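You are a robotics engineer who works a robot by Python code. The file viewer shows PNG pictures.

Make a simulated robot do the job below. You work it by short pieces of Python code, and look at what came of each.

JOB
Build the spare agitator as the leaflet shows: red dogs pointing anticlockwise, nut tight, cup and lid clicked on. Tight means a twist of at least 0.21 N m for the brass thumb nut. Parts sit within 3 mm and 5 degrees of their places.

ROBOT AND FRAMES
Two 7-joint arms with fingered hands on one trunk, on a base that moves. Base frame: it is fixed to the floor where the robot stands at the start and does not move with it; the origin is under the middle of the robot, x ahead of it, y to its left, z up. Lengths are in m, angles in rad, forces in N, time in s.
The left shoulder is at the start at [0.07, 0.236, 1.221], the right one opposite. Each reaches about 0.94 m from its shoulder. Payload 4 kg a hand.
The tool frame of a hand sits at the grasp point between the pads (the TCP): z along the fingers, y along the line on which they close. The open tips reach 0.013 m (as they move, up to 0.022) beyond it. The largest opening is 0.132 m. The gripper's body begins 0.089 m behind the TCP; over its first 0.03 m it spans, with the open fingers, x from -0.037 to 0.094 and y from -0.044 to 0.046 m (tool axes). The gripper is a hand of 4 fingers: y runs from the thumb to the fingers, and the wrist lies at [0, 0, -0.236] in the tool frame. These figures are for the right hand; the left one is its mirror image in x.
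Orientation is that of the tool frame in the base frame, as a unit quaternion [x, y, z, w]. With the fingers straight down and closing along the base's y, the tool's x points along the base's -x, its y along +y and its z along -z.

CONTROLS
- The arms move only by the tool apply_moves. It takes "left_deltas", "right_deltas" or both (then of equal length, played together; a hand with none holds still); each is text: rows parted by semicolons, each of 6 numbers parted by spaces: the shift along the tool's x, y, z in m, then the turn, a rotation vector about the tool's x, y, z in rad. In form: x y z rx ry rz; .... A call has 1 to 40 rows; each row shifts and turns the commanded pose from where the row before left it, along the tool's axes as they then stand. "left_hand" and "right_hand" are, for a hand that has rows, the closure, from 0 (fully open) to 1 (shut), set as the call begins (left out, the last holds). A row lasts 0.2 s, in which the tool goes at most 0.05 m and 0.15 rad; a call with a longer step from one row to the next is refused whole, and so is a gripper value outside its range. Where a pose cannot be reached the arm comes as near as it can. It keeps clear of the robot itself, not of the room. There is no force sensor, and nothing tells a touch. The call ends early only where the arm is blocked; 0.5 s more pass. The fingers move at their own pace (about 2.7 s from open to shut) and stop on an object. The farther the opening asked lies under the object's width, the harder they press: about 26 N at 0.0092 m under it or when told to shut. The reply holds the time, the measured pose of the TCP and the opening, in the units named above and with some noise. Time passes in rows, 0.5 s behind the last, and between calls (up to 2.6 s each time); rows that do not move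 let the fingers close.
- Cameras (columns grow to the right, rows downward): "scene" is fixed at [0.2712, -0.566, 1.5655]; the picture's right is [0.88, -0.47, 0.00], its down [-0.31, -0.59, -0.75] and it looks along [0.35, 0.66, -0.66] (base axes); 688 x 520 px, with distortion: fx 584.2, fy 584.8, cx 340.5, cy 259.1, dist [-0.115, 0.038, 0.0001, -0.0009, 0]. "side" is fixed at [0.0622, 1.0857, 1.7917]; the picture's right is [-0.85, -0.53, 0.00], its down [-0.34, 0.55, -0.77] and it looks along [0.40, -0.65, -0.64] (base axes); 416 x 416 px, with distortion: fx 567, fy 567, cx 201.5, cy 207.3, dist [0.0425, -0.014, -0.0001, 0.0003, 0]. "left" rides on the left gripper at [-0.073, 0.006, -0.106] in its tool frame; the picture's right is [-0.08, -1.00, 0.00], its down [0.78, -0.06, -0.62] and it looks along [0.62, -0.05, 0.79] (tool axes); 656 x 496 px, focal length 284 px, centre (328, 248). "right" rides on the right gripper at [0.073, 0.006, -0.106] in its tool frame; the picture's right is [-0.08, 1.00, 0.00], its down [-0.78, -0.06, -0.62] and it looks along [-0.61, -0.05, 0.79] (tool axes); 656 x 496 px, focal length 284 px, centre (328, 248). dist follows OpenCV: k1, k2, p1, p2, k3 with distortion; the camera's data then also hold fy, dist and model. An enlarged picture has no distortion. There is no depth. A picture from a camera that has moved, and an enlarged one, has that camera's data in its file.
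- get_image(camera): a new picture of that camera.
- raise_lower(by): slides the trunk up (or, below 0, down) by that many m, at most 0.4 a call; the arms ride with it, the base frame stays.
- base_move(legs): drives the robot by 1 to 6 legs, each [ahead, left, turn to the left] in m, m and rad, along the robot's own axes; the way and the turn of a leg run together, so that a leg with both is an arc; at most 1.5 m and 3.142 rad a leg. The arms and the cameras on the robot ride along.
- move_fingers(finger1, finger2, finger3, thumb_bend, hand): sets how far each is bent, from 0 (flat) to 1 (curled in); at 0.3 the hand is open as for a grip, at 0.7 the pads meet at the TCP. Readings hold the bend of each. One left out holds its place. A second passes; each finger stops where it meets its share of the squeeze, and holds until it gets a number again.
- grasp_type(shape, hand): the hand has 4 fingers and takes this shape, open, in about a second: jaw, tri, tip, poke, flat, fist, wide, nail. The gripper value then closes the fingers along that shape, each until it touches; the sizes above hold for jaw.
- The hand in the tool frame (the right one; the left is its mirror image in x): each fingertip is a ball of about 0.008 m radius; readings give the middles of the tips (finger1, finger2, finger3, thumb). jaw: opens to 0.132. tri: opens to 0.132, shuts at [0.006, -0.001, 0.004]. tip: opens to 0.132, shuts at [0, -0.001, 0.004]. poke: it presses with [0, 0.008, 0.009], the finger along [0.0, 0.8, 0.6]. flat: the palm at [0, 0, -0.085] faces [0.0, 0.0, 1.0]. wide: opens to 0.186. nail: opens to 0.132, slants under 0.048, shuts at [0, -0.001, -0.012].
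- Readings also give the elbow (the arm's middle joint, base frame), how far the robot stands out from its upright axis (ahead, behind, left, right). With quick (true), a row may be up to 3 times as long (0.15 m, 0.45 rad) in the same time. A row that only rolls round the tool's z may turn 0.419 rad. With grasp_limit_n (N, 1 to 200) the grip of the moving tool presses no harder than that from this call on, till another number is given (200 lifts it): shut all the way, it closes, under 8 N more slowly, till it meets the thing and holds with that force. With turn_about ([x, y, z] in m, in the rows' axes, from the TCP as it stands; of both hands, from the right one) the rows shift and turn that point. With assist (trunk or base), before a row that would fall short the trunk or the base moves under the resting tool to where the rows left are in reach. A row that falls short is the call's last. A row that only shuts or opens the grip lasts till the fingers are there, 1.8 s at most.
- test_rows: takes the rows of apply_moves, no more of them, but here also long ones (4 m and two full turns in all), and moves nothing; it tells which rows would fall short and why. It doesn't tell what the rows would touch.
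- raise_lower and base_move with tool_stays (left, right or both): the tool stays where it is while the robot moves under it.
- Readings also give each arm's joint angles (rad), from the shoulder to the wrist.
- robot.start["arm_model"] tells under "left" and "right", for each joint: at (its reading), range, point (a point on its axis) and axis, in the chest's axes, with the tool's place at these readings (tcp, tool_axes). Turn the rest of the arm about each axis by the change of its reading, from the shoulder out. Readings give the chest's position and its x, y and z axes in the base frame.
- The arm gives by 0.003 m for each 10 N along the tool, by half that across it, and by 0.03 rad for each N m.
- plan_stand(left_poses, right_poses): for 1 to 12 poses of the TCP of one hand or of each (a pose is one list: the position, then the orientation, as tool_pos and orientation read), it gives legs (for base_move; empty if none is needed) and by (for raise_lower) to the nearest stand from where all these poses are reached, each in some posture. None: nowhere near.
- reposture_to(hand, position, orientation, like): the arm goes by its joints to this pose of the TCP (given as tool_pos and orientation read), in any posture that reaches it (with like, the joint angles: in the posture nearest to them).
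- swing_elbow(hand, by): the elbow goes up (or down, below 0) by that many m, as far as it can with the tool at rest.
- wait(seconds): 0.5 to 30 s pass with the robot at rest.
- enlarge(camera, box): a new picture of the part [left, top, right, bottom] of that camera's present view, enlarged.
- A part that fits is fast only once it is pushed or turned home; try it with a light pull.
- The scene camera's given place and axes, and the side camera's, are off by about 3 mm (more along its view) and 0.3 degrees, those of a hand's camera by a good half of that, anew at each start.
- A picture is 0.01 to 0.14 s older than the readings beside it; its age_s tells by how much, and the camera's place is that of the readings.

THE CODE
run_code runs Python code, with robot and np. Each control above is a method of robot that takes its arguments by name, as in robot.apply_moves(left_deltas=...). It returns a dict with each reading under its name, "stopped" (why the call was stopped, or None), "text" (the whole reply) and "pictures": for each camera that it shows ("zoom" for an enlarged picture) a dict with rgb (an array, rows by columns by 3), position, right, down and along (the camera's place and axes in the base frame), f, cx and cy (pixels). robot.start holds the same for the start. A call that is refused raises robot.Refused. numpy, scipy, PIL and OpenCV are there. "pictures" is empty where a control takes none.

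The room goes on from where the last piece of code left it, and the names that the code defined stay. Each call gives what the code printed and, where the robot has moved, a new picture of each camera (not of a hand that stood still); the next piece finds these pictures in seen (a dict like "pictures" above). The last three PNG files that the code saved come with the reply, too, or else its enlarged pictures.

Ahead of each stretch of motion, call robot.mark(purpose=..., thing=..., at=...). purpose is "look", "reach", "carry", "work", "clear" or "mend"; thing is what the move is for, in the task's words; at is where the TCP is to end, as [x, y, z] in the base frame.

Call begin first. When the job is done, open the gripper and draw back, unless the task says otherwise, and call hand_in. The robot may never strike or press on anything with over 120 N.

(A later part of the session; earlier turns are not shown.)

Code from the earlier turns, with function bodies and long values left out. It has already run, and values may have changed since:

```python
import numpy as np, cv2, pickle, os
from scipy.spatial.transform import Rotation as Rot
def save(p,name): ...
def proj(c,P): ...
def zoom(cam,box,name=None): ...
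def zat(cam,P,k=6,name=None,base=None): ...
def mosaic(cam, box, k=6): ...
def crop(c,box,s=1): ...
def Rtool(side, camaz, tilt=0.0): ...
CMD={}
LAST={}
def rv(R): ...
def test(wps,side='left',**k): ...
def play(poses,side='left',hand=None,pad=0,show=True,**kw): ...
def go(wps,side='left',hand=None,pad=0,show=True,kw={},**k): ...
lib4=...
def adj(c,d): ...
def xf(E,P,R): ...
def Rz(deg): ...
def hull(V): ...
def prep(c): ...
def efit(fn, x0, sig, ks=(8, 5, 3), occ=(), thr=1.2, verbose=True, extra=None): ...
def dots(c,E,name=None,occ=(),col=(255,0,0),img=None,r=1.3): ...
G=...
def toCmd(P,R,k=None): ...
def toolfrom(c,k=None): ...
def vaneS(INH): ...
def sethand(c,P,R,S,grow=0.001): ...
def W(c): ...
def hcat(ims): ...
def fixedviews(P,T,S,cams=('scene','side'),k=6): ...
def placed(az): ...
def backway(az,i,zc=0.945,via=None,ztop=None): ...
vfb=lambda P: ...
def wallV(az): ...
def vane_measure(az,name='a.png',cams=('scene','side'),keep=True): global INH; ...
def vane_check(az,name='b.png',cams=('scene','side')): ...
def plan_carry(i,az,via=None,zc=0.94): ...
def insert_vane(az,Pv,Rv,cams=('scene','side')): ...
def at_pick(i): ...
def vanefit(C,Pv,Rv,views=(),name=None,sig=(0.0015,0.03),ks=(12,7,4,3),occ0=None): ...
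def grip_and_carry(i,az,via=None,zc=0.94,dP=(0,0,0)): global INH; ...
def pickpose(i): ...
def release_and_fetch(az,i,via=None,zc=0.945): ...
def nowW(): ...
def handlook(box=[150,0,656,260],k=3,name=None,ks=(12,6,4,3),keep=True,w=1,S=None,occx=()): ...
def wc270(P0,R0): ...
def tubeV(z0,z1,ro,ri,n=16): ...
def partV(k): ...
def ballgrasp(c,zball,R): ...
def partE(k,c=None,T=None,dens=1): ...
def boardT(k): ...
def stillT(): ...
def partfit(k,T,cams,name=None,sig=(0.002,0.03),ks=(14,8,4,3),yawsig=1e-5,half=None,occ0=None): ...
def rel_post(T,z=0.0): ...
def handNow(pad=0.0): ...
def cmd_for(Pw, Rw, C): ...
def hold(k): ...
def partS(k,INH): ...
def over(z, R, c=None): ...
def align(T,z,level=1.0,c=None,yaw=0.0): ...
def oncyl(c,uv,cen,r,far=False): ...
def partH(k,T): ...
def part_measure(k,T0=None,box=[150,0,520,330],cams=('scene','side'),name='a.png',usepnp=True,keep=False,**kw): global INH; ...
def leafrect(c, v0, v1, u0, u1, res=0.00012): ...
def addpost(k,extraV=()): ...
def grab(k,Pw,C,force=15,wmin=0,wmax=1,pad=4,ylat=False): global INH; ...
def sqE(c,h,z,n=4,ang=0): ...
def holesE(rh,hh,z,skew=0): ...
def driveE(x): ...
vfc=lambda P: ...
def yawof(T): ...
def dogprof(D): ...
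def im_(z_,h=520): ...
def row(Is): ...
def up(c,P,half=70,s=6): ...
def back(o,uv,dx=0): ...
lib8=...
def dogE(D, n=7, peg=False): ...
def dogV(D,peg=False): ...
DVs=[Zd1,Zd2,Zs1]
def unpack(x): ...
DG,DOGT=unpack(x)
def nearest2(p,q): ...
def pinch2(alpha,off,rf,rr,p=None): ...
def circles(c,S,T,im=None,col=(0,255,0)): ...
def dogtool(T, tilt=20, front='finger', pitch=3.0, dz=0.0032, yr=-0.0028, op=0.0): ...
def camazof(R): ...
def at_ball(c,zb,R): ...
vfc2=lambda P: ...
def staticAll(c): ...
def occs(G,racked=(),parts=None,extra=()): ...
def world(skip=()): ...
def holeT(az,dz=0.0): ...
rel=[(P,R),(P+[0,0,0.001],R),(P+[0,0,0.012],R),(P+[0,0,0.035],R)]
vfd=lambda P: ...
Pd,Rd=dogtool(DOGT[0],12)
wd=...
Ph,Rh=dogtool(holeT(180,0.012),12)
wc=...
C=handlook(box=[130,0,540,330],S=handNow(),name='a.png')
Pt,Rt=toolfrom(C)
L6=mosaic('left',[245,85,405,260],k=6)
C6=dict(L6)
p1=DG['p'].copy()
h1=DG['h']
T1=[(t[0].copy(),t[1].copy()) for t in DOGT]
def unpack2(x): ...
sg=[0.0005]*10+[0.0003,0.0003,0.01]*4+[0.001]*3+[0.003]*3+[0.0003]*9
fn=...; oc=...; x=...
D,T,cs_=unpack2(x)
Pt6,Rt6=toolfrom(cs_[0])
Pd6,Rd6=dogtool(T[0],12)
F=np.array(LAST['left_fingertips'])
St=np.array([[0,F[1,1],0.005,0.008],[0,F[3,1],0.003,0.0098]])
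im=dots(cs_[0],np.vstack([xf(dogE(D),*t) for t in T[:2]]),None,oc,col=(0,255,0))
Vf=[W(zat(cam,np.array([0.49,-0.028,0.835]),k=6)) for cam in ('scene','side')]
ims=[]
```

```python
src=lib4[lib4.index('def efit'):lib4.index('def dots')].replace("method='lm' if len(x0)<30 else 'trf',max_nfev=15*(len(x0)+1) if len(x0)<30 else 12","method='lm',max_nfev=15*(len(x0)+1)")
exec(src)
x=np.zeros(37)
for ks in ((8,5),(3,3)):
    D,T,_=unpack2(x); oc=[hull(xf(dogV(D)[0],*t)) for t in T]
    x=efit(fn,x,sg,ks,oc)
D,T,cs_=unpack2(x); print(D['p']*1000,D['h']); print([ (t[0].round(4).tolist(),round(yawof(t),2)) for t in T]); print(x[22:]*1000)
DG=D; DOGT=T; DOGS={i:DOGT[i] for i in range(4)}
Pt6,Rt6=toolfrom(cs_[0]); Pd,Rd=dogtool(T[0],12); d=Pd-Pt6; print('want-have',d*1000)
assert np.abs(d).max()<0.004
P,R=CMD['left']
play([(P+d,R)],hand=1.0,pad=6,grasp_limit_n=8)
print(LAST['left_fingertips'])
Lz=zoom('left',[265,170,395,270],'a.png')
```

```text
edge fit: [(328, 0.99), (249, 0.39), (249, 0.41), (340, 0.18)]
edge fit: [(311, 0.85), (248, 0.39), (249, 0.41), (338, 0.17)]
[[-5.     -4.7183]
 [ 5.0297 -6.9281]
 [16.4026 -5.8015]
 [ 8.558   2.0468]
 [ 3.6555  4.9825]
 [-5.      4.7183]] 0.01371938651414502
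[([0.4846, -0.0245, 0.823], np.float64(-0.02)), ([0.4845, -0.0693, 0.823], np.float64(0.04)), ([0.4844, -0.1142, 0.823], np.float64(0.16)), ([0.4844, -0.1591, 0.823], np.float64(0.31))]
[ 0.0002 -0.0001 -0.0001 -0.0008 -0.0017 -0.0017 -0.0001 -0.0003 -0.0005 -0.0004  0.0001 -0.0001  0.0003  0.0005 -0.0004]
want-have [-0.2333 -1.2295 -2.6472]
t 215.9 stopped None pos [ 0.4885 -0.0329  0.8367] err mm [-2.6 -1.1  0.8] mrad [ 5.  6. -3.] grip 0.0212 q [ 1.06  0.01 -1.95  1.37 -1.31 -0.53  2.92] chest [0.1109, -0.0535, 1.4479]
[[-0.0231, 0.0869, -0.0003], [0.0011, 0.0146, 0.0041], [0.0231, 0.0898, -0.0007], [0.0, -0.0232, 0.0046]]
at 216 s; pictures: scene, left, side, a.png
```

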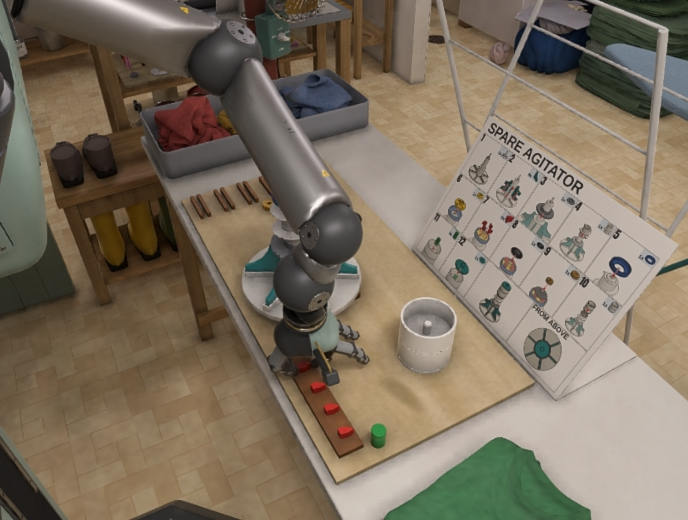

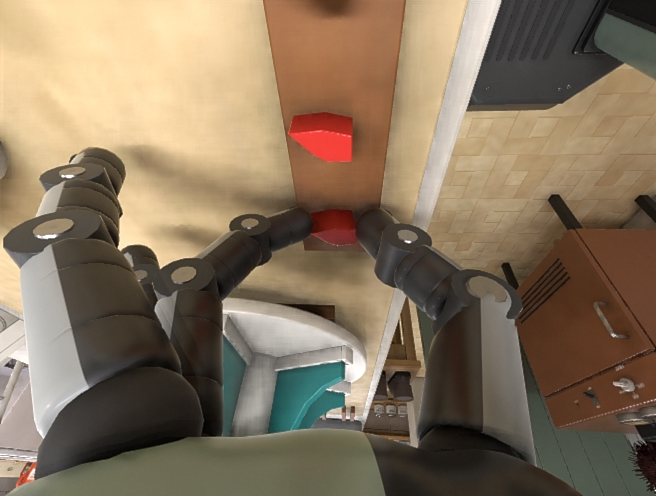

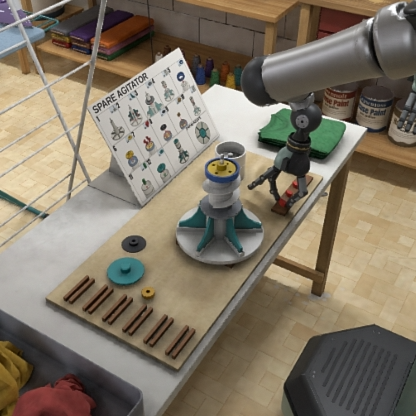

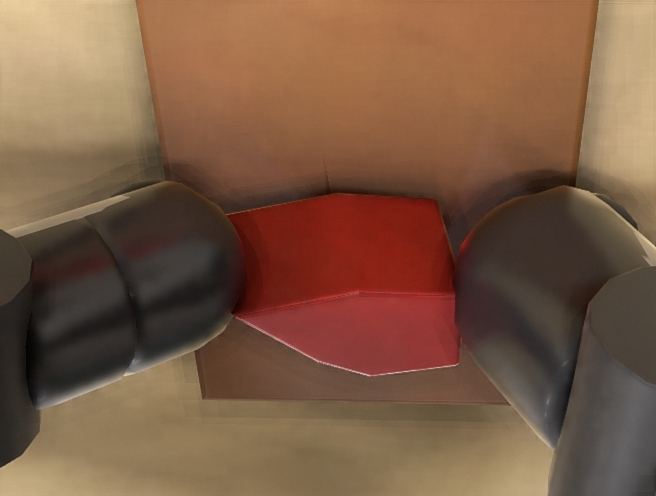

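```python
lib8=lib8.replace("m=max(3,int(n*np.linalg.norm(a-b)/0.01))","m=max(3,int(n*(1.03,1.15,1.1,0.58,0.87,0.95)[i]))"); exec(lib8)
x=np.zeros(37)
for ks in ((8,5),(3,3)):
    D,T,_=unpack2(x); oc=[hull(xf(dogV(D)[0],*t)) for t in T]
    x=efit(fn,x,sg,ks,oc)
D,T,cs_=unpack2(x); print(D['p']*1000,D['h']); print([ (t[0].round(4).tolist(),round(yawof(t),2)) for t in T]); print(x[22:]*1000)
DG=D; DOGT=T; DOGS={i:DOGT[i] for i in range(1,4)}
Pt6,Rt6=toolfrom(cs_[0]); Pd,Rd=dogtool(T[0],12); print('want-have before',(Pd-Pt6)*1000)
lib10='''
def dogfit(T,cams,name=None,sig=(0.002,0.06),ks=(16,10,5,3),peg=False,occ0=None,half=0.02,n=10):
    mid=np.array([0.004,-0.002,0.009]); P0,R0=T
    def pose(x):
        R=Rot.from_rotvec(x[3:]).as_matrix()@R0; return P0+R0@mid+x[:3]-R@mid,R
    o0=occs(G) if occ0 is None else occ0; x=np.zeros(6); S=[sig[0]]*3+[sig[1]]*3; E=dogE(DG,n,peg)
    for kk in (ks[:2],ks[2:]):
        oc=[hull(xf(v,*pose(x))) for v in dogV(DG,peg)]+o0
        x=efit(lambda x:[(c,xf(E,*pose(x))) for c in cams],x,S,kk,oc,verbose=kk==ks[2:])
    T=pose(x)
    if name:
        ims=[]
        for c in cams:
            u=proj(c,T[0]+T[1]@(mid-[0,0,0.005]))[0]; h=half*c['f']/np.linalg.norm(T[0]-c['position'])
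            cc=crop(c,[u[0]-h,u[1]-h,u[0]+h,u[1]+h],300/h); ims.append(dots(cc,xf(E,*T),None,oc,r=1.1,col=(0,255,0)))
        save(hcat(ims),name)
    return T
def close6(C,box=[255,150,405,290]):
    L=mosaic('left',box,k=6); prep(L); L=dict(L); L.update({k:C[k] for k in ('position','right','down','along')})
    return sethand(L,*toolfrom(C),handNow(),0.0003)
def reldog(T,T0,txt_=''):
    d=T0[1].T@(T[0]-T0[0]); tip=T0[1].T@(T[0]+T[1]@[0,0,-DG['pl']]-T0[0])
    print(txt_,'foot (fwd,inward,up) mm',(d*1000).round(2),'peg end',(tip*1000).round(2),'roll,pitch,yaw deg',np.degrees(rv(T0[1].T@T[1])).round(1),'sd',(efit.sd*1000).round(2))
'''
exec(lib10)
C=handlook(box=[130,0,540,330],S=handNow(),keep=False)
Tt=toolfrom(C); V=[close6(C)]+fixedviews(DOGT[0][0]+[0,0,0.01],Tt,handNow())
Tg=(DOGT[0][0]+[0,0,0.0008],DOGT[0][1]@Rot.from_euler('y',-9,degrees=True).as_matrix())
Td=dogfit(Tg,V,'a.png'); reldog(Td,DOGT[0])
F=np.array(LAST['left_fingertips']); print('balls W',xf(F[[1,3]],*Tt))
St=np.array([[0,F[1,1],F[1,2],0.0083],[0,F[3,1],F[3,2],0.0098]]); ims=[]
for c in V[1:]:
    u=proj(c,np.array([0.485,-0.028,0.832]))[0]; cc=crop(c,[u[0]-130,u[1]-90,u[0]+130,u[1]+80],3.5); ims.append(circles(cc,St,Tt))
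save(hcat(ims),'b.png')
```

```text
edge fit: [(338, 0.38), (258, 0.17), (259, 0.15), (352, 0.14)]
edge fit: [(337, 0.27), (256, 0.15), (258, 0.15), (352, 0.16)]
[[-5.     -4.8262]
 [ 4.9737 -7.0932]
 [16.5616 -5.9425]
 [ 8.8069  1.9482]
 [ 3.7941  4.9545]
 [-5.      4.8262]] 0.01310453200763833
[([0.4847, -0.0246, 0.823], np.float64(0.57)), ([0.4845, -0.0693, 0.823], np.float64(0.38)), ([0.4845, -0.1142, 0.823], np.float64(0.16)), ([0.4843, -0.159, 0.823], np.float64(0.25))]
[-0.3538  0.1976 -0.623  -0.8846 -5.1879  0.4568 -0.0877 -0.2551 -0.1015 -0.0513 -0.1963 -0.1711  0.0398  0.2591 -0.3151]
want-have before [-0.0596 -1.4956 -2.6116]
edge fit: [(235, 0.49)]
pnp corr [1.3193 1.5037 0.5029] [ 1.628  -1.5032  1.277 ] sd [0.18 0.07 0.22 0.96 1.72 0.49]
tool in W [ 0.4898 -0.0307  0.8381] off cmd mm [-0.8  0.8  1.3] mrad [ 5.4  2.7 -0.6]
edge fit: [(80, 0.37), (52, 0.75), (79, 0.34)]
 foot (fwd,inward,up) mm [-0.83  0.24  1.3 ] peg end [ 0.36  0.22 -4.58] roll,pitch,yaw deg [ -0.  -11.4  -1.4] sd [0.05 0.09 0.09 4.9  9.47 9.33]
balls W [[ 0.5047 -0.0305  0.8351]
 [ 0.4671 -0.027   0.8325]]
at 216 s; pictures: a.png, b.png
```

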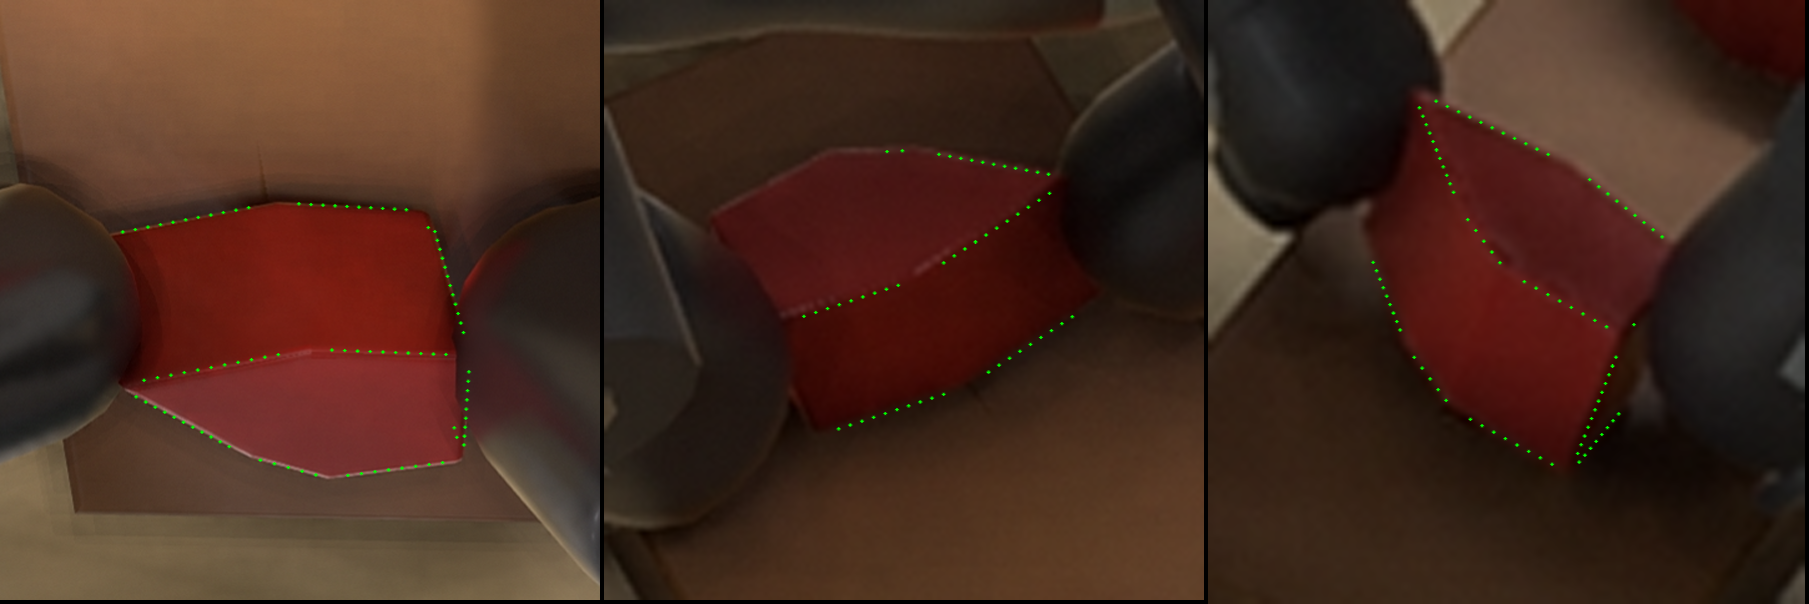

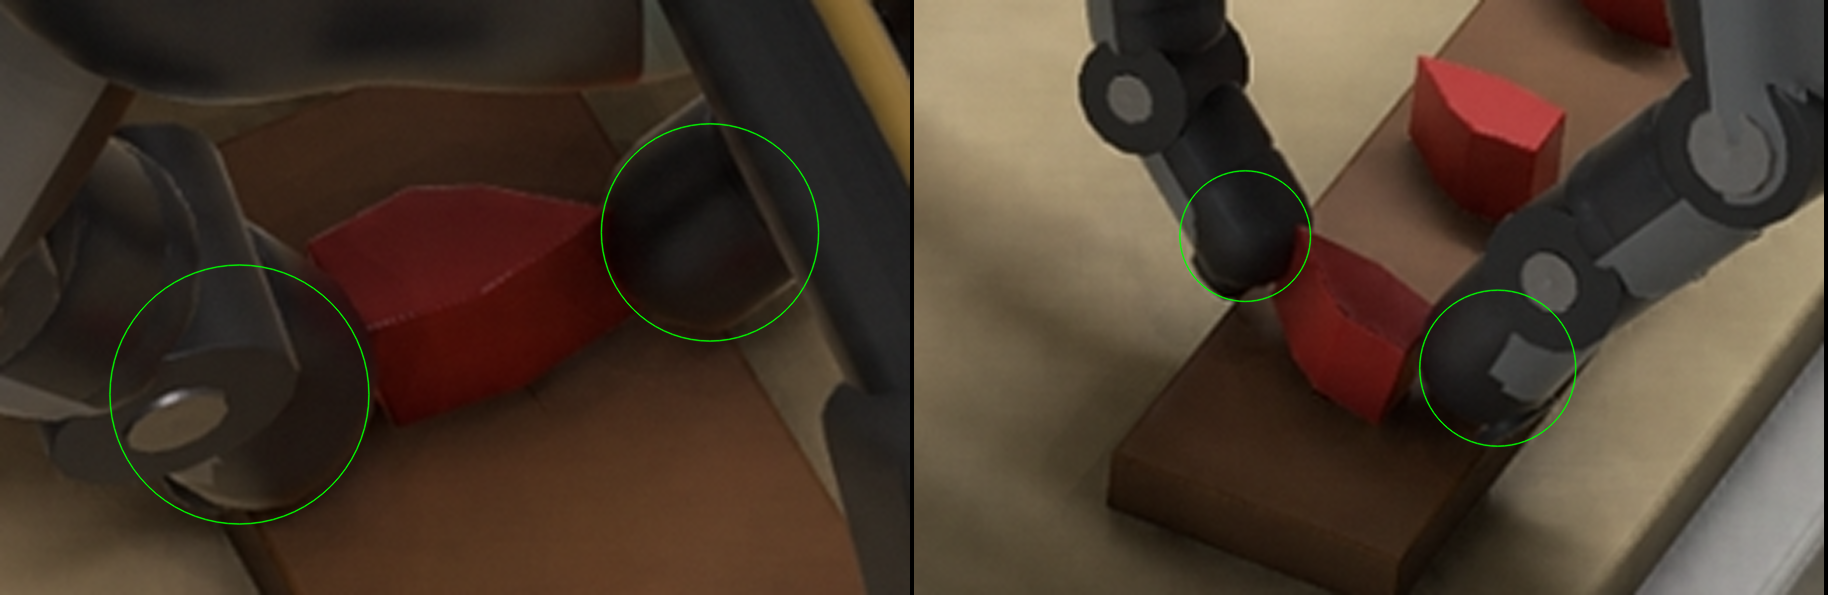

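```python
def dogtool(T,tilt=12,front='finger',pitch=1.5,dz=0.0018,yr=-0.0028):
    C_=DG['p'][2]; rear=np.array([DG['p'][0,0],yr]); L=(C_-rear)/np.linalg.norm(C_-rear)
    rf,rr=(0.0070,0.0086) if front=='finger' else (0.0086,0.0070)
    bf=C_+rf*L; br=rear-[rr,0]; al=np.degrees(np.arctan2(*(bf-br)[::-1])); mid=np.r_[(bf+br)/2,DG['h']-dz]
    R=Rtool('left',al-90+(0 if front=='finger' else 180),tilt)@Rot.from_euler('x',-pitch,degrees=True).as_matrix()
    P=mid-R@np.array([0,-0.0015,0.004])
    return T[0]+T[1]@P,T[1]@R
DOGT=[(t[0]+[0,0,0.0002],t[1]) for t in DOGT]; DOGS={i:DOGT[i] for i in range(1,4)}
Pd_old,Rd_old=Pd.copy(),Rd.copy()
Pd,Rd=dogtool((DOGT[0][0],np.eye(3)),12); print('balls',xf(np.array([[0,0.017,0.005],[0,-0.020,0.003]]),Pd,Rd))
P,R=CMD['left']
# the unloaded hand stood at cmd + (0.2,1.2,0.6) mm
Pn,Rn=toCmd(Pd-np.array([0.0002,0.0012,0.0006]),Rot.from_rotvec([-0.005,-0.0025,0]).as_matrix()@Rd); print((Pn-P)*1000,np.degrees(rv(Rn@R.T)))
robot.mark(purpose='mend',thing='red dog (tipped in its rack hole; grip it anew)',at=Pd.tolist())
play([(Pn,Rn)],hand=0.78,pad=2)
print(LAST['left_fingertips'])
C=handlook(box=[130,0,540,330],S=handNow(),keep=True)
Tt=toolfrom(C); V=[close6(C)]+fixedviews(DOGT[0][0]+[0,0,0.01],Tt,handNow())
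Td=dogfit(DOGT[0],V,'a.png'); reldog(Td,DOGT[0])
F=np.array(LAST['left_fingertips']); print('balls W',xf(F[[1,3]],*Tt)); print('want-have',(dogtool(Td)[0]-Tt[0])*1000)
```

```text
balls [[ 0.508  -0.0314  0.834 ]
 [ 0.4712 -0.0275  0.835 ]]
[ 0.1207 -0.1576  0.9824] [-0.1276  1.3153  0.0758]
t 217.0 stopped None pos [ 0.4911 -0.0328  0.8389] err mm [-0.1 -0.9  2. ] mrad [ 1. -1. -2.] grip 0.0275 q [ 1.07  0.02 -1.94  1.37 -1.31 -0.51  2.9 ] chest [0.113, -0.0526, 1.4474]
[[-0.0232, 0.0896, -0.003], [-0.0003, 0.0179, 0.0039], [0.0228, 0.0909, -0.0028], [-0.0001, -0.0256, 0.0041]]
edge fit: [(260, 0.46)]
pnp corr [-0.2243  1.5348 -0.1453] [-1.1566 -0.6885 -0.0739] sd [0.17 0.07 0.2  0.87 1.58 0.44]
tool in W [ 0.4904 -0.0309  0.8392] off cmd mm [-0.3  0.7  1.3] mrad [-0.3 -1.5 -1.8]
edge fit: [(113, 0.47), (96, 0.4), (110, 0.37)]
 foot (fwd,inward,up) mm [-0.8   0.17  0.41] peg end [-0.92  0.2  -5.59] roll,pitch,yaw deg [ 0.3  1.1 -0.6] sd [0.03 0.08 0.09 5.1  6.02 6.32]
balls W [[ 0.5084 -0.0325  0.8358]
 [ 0.4652 -0.0272  0.8344]]
want-have [-0.0553  0.5392 -0.4774]
at 217 s; pictures: scene, left, side, a.png
```

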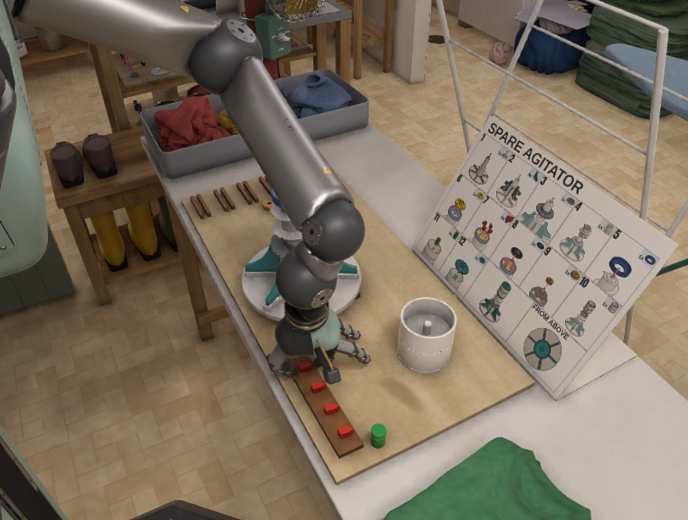

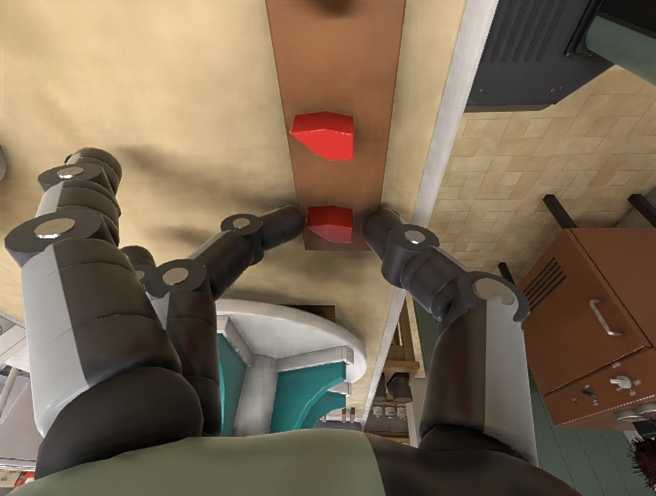

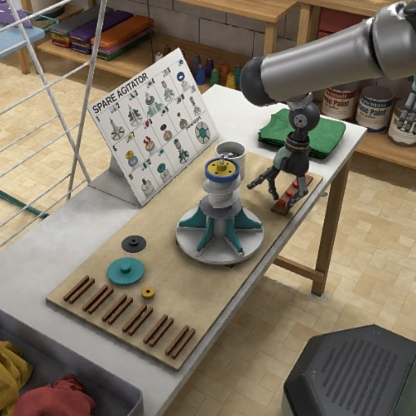

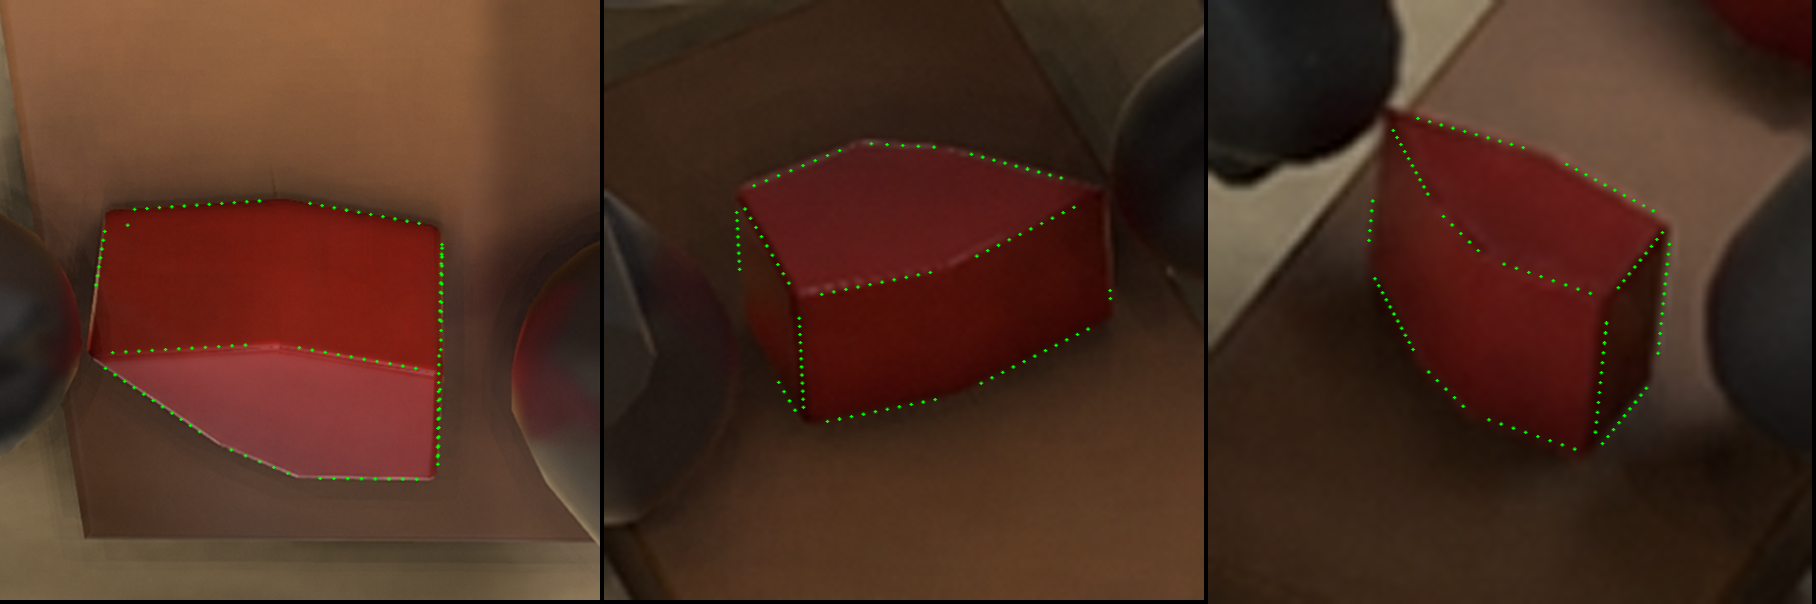

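```python
r=robot.get_image(camera='left'); print([k for k in r.keys()]); print(r['text'][:1500])
Lz=zoom('left',[265,170,395,270],'a.png')
```

```text
['stopped', 'text', 'taken', 'pictures']
taken
at 217 s; pictures: a.png
```

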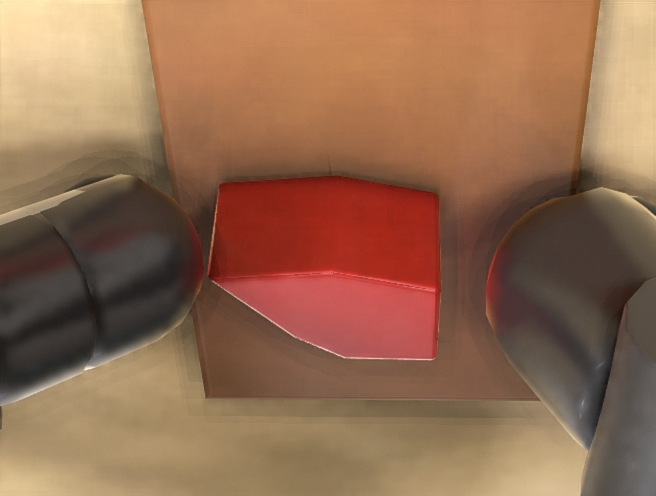

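```python
lib11='''
def ballE(c,X,r,dirn,span=55,n=17):
    o=np.asarray(c['position'],float); v=X-o; L=np.linalg.norm(v); v/=L
    a=dirn-v*(dirn@v); a/=np.linalg.norm(a); b=np.cross(v,a); t=np.radians(np.linspace(-span,span,n))[:,None]
    rr=r*np.sqrt(1-(r/L)**2); Xc=X-v*r*r/L
    return np.c_[Xc+rr*(np.cos(t)*a+np.sin(t)*b),-np.sin(t)*a+np.cos(t)*b]
def ballfit(V,Tt,name=None,occ=()):
    F=np.array(LAST['left_fingertips'])[[1,3]]; F[:,0]=0; X0=xf(F,*Tt); V=[dict(c,spheres=None,mask=None) for c in V]
    dirs=[Tt[1]@np.array([0,-0.8,0.6]),Tt[1]@np.array([0,0.7,0.7])]
    def fn(x): return [(c,np.vstack([ballE(c,X0[j]+x[4*j:4*j+3],(0.0084,0.0099)[j]+x[4*j+3],dirs[j]) for j in range(2)])) for c in V]
    x=efit(fn,np.zeros(8),[0.001,0.001,0.001,0.0002]*2,(10,6,4),occ)
    X=X0+x.reshape(2,4)[:,:3]; print('balls',X,'r',np.array([0.0084,0.0099])+x[[3,7]],'tool frame',((X-Tt[0])@Tt[1]*1000).round(1))
    if name:
        ims=[]
        for c,E in fn(x):
            u=proj(c,X.mean(0))[0]; h=0.036*c['f']/np.linalg.norm(X[0]-c['position']); ims.append(dots(crop(c,[u[0]-h,u[1]-h*0.6,u[0]+h,u[1]+h*0.6],320/h),E,None,col=(0,255,0)))
        save(hcat(ims),name)
    return X
'''
exec(lib11)
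X=ballfit(V,Tt,'a.png'); print('dog top',Td[0][2]+DG['h'],'tip',xf(np.r_[DG['p'][2],0.011],*Td),'tail',xf(np.array([-0.005,-0.0028,0.011]),*Td))
```

```text
edge fit: [(23, 0.41), (28, 1.27), (34, 0.74)]
balls [[ 0.5091 -0.0325  0.8365]
 [ 0.4649 -0.0276  0.8357]] r [0.0083 0.0098] tool frame [[  0.   18.6   3.3]
 [ -0.3 -25.9   2.7]]
dog top 0.8367138817523304 tip [[ 0.5006 -0.0304  0.8342]] tail [[ 0.4791 -0.0273  0.8347]]
at 217 s; pictures: a.png
```

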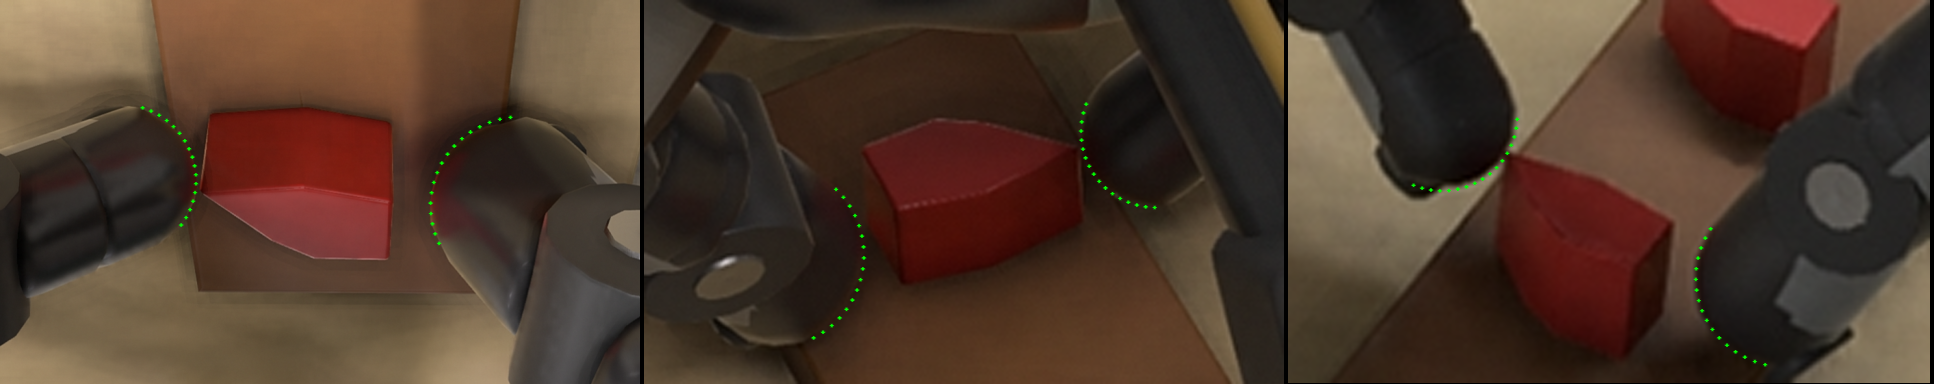

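```python
def ballwant(T,front='finger',dzf=0.0027,dzt=0.0016,yr=-0.0028):
    C_=DG['p'][2]; rear=np.array([DG['p'][0,0],yr]); L=(C_-rear)/np.linalg.norm(C_-rear)
    if front=='finger': B=np.array([[*(C_+0.0083*L),DG['h']-dzf],[*(rear-[0.0098,0]),DG['h']-dzt]])
    else: B=np.array([[*(rear-[0.0083,0]),DG['h']-dzf],[*(C_+0.0098*L),DG['h']-dzt]])
    return xf(B,*T)
def ballcorr(X,B,bias=0.0):
    a=(X[0]-X[1])/np.linalg.norm(X[0]-X[1]); b=(B[0]-B[1])/np.linalg.norm(B[0]-B[1]); w=np.cross(a,b); Q=Rot.from_rotvec(w).as_matrix()
    d=B.mean(0)+b*bias-X.mean(0); print('ball corr mm',(d*1000).round(2),'deg',np.degrees(w).round(2))
    P,R=CMD['left']; m=X.mean(0); return m+d+Q@(P-m),Q@R
Tf=(Td[0]*[1,1,0]+[0,0,0.8235],Rz(yawof(Td)))
B=ballwant(Tf); print(B)
play([ballcorr(X,B,0.0003)],pad=0)
C=handlook(box=[130,0,540,330],S=handNow(),keep=False)
Tt=toolfrom(C); V=[close6(C)]+fixedviews(DOGT[0][0]+[0,0,0.01],Tt,handNow())
Td=dogfit(Td,V); reldog(Td,DOGT[0]); X=ballfit(V,Tt,'a.png'); ballcorr(X,B);
```

```text
[[ 0.5086 -0.0316  0.8339]
 [ 0.469  -0.0272  0.835 ]]
ball corr mm [ 2.16  0.62 -1.67] deg [ 0.29  2.62 -0.09]
t 217.7 stopped None pos [ 0.4926 -0.0336  0.8349] err mm [-0.8 -2.3 -0.2] mrad [ 2.  1. -0.] grip 0.0278 q [ 1.07  0.   -1.93  1.32 -1.31 -0.46  2.85] chest [0.1133, -0.0527, 1.4474]
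edge fit: [(222, 0.5)]
pnp corr [0.3045 2.2065 0.9653] [-0.2356 -0.8395 -0.3488] sd [0.18 0.08 0.24 1.   1.71 0.5 ]
tool in W [ 0.4926 -0.0307  0.8368] off cmd mm [-0.2  0.4  0.8] mrad [ 1.1 -0.  -0.5]
edge fit: [(117, 0.51), (98, 0.48), (100, 0.36)]
 foot (fwd,inward,up) mm [-0.86  0.13  0.41] peg end [-1.02  0.17 -5.59] roll,pitch,yaw deg [ 0.3  1.5 -0.5] sd [0.03 0.09 0.09 5.36 6.2  6.39]
edge fit: [(31, 0.61), (34, 0.27), (28, 0.75)]
balls [[ 0.5153 -0.0323  0.832 ]
 [ 0.468  -0.0269  0.8341]] r [0.0082 0.0098] tool frame [[  0.2  22.8   4.5]
 [  0.2 -24.8   3.2]]
ball corr mm [-2.84  0.2   1.39] deg [-0.09 -0.89  0.23]
at 218 s; pictures: scene, side, a.png
```

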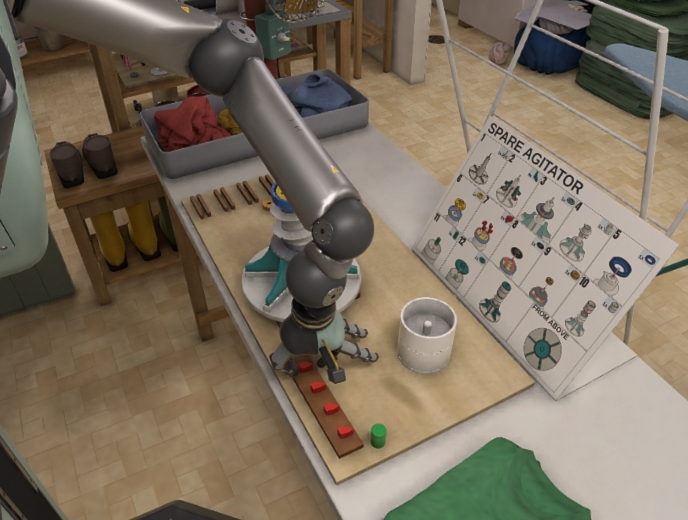

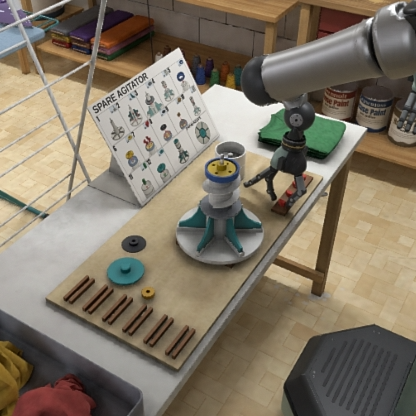

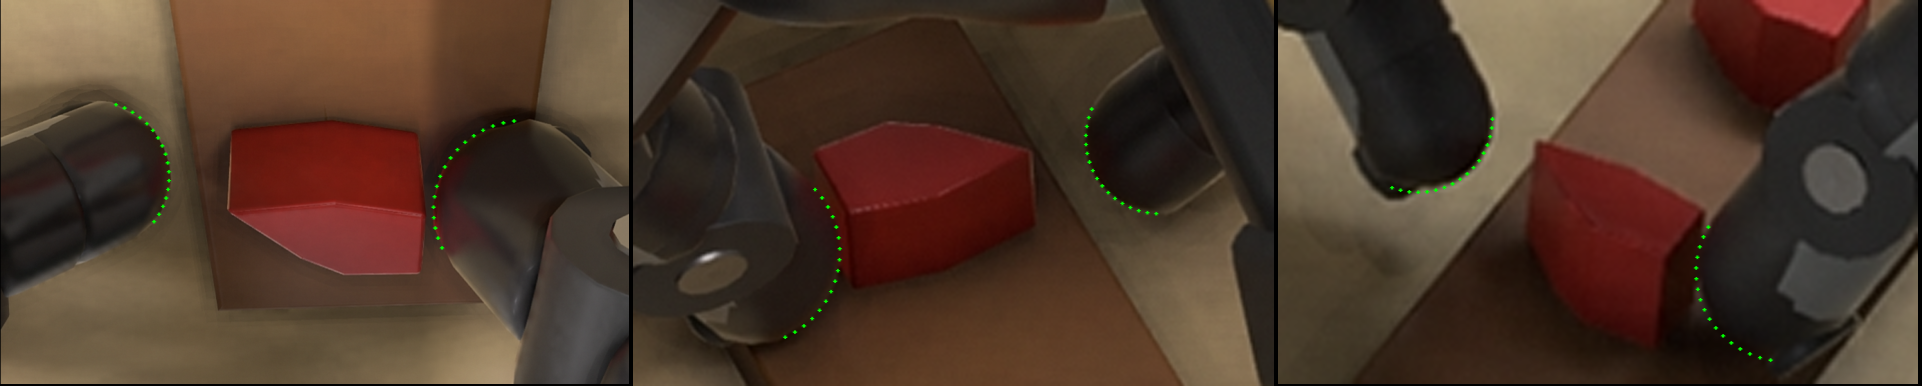

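```python
robot.mark(purpose='reach',thing='red dog',at=Pd.tolist())
play([ballcorr(X,B,0.0002)],hand=1.0,pad=5,grasp_limit_n=8)
print(LAST['left_fingertips'])
def dog_state(T0,name='a.png',ref=None,peg=False,balls=False,**k):
    global C,Tt,V
    C=handlook(box=[130,0,540,330],S=handNow(),keep=False)
    Tt=toolfrom(C); V=[close6(C)]+fixedviews(T0[0]+[0,0,0.005],Tt,handNow())
    T=dogfit(T0,V,name,peg=peg,**k)
    if ref is not None: reldog(T,ref)
    return T
Td=dog_state(Td,ref=DOGT[0]); X=ballfit(V,Tt); print('balls in dog frame',((X-Td[0])@Td[1]*1000).round(1))
```

```text
ball corr mm [-2.64  0.17  1.39] deg [-0.09 -0.89  0.23]
t 219.4 stopped None pos [ 0.4903 -0.0326  0.8377] err mm [-0.5 -1.5  1.2] mrad [3. 2. 3.] grip 0.0172 q [ 1.06  0.01 -1.93  1.34 -1.31 -0.48  2.88] chest [0.113, -0.0527, 1.4474]
[[-0.0234, 0.0869, -0.0013], [0.0006, 0.0153, 0.0051], [0.0232, 0.0889, -0.0007], [-0.0001, -0.0189, 0.0047]]
edge fit: [(238, 0.48)]
pnp corr [-0.081   2.3373 -0.052 ] [ 0.5766 -1.0245  0.5601] sd [0.17 0.07 0.22 0.94 1.66 0.46]
tool in W [ 0.4898 -0.0296  0.8384] off cmd mm [-0.4  1.2  1. ] mrad [2.4 0.3 2.5]
edge fit: [(66, 0.23), (48, 0.2), (63, 0.19)]
 foot (fwd,inward,up) mm [-0.2   0.45  0.39] peg end [-0.1   0.47 -5.61] roll,pitch,yaw deg [ 0.3 -1.  -4.4] sd [ 0.07  0.1   0.1   4.92 11.39 11.16]
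edge fit: [(19, 0.56), (33, 0.66), (26, 1.36)]
balls [[ 0.5067 -0.032   0.8337]
 [ 0.4712 -0.0263  0.8331]] r [0.0084 0.01  ] tool frame [[ -1.4  17.    4.4]
 [  0.1 -18.9   5.4]]
balls in dog frame [[ 22.9  -6.3   9.8]
 [-12.9  -3.    9.8]]
at 219 s; pictures: scene, left, side, a.png
```

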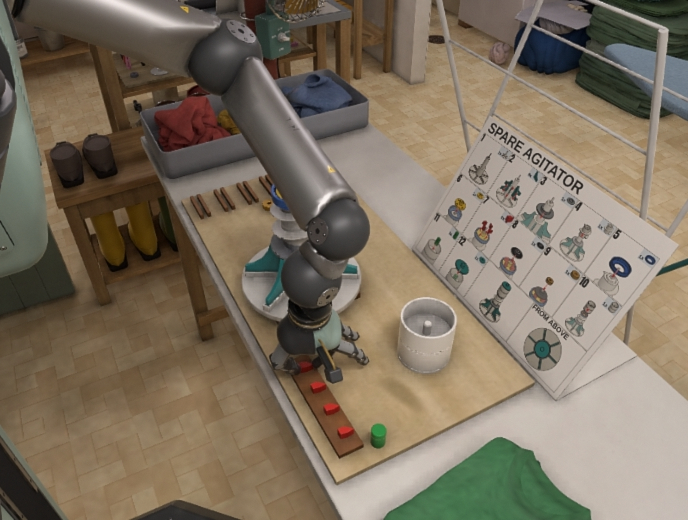

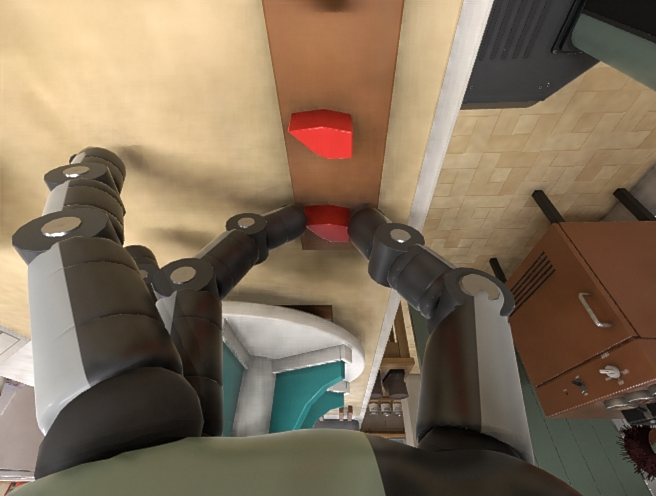

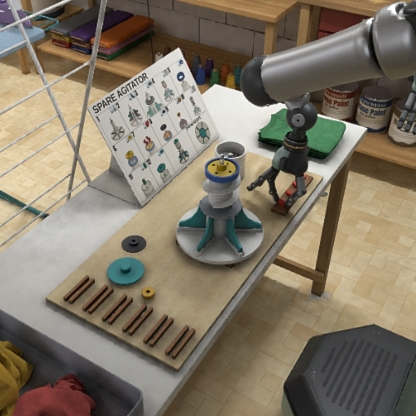

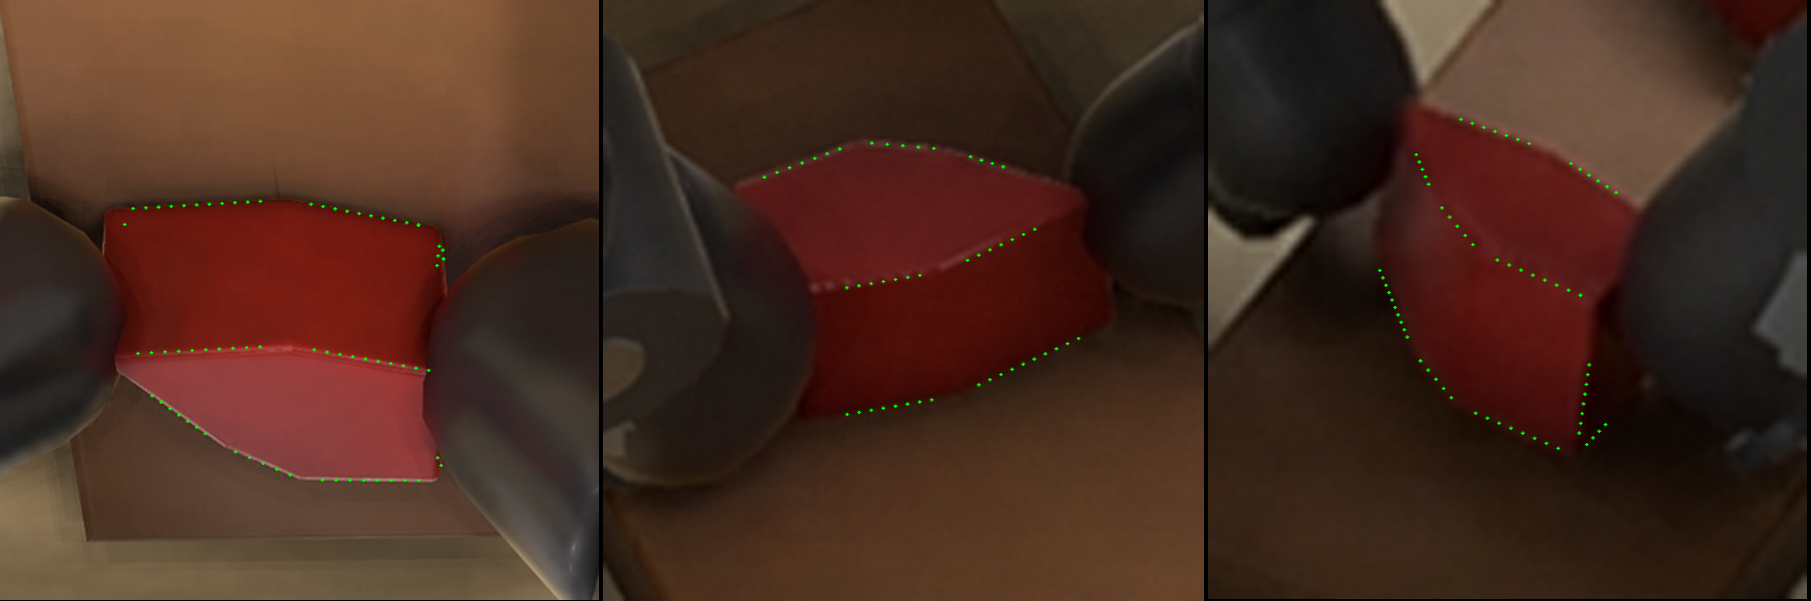

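```python
P,R=CMD['left']; Tin=(Tt[1].T@(Td[0]-Tt[0]),Tt[1].T@Td[1]); Tt_pick=Tt
robot.mark(purpose='carry',thing='red dog',at=dogtool(holeT(180))[0].tolist())
play([(P+[0,0,z],R) for z in (0.003,0.007,0.012,0.018)])
print(LAST['left_fingertips'])
Tg=(Td[0]+[0,0,0.018],Td[1])
Td=dog_state(Tg,ref=DOGT[0]); Tin2=(Tt[1].T@(Td[0]-Tt[0]),Tt[1].T@Td[1])
print('in hand',Tin[0]*1000,Tin2[0]*1000,np.degrees(rv(Tin[1].T@Tin2[1])))
ims=[]
for c in V:
    m=Td[0]-[0,0,0.006]; u=proj(c,m)[0]; h=0.022*c['f']/np.linalg.norm(m-c['position']); ims.append(crop(c,[u[0]-h,u[1]-h,u[0]+h,u[1]+h],320/h)['rgb'])
save(hcat(ims),'b.png')
```

```text
t 220.7 stopped None pos [ 0.4906 -0.0332  0.8555] err mm [-0.2 -2.1  1. ] mrad [3. 2. 1.] grip 0.0169 q [ 1.1   0.02 -1.93  1.4  -1.35 -0.46  2.93] chest [0.1131, -0.0528, 1.4469]
[[-0.0236, 0.0872, -0.0013], [0.0006, 0.0153, 0.0051], [0.0232, 0.0889, -0.0007], [-0.0001, -0.0189, 0.0047]]
edge fit: [(295, 0.46)]
pnp corr [-0.2816  1.5785  0.5039] [ 0.051  -1.8884  1.4671] sd [0.19 0.07 0.25 0.96 1.55 0.41]
tool in W [ 0.4899 -0.0309  0.8567] off cmd mm [-0.4 -0.1  1.3] mrad [ 1.8 -0.5  2.4]
edge fit: [(67, 0.28), (49, 0.15), (67, 0.24)]
 foot (fwd,inward,up) mm [-0.23 -0.92 18.35] peg end [-0.1  -0.99 12.36] roll,pitch,yaw deg [-0.6 -1.3 -4. ] sd [ 0.07  0.09  0.1   4.88 10.87 11.48]
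in hand [ 1.7217 -5.9133 15.4938] [ 1.5602 -5.9776 15.8479] [-0.8407 -0.252   0.3955]
at 221 s; pictures: scene, left, side, a.png, b.png
```

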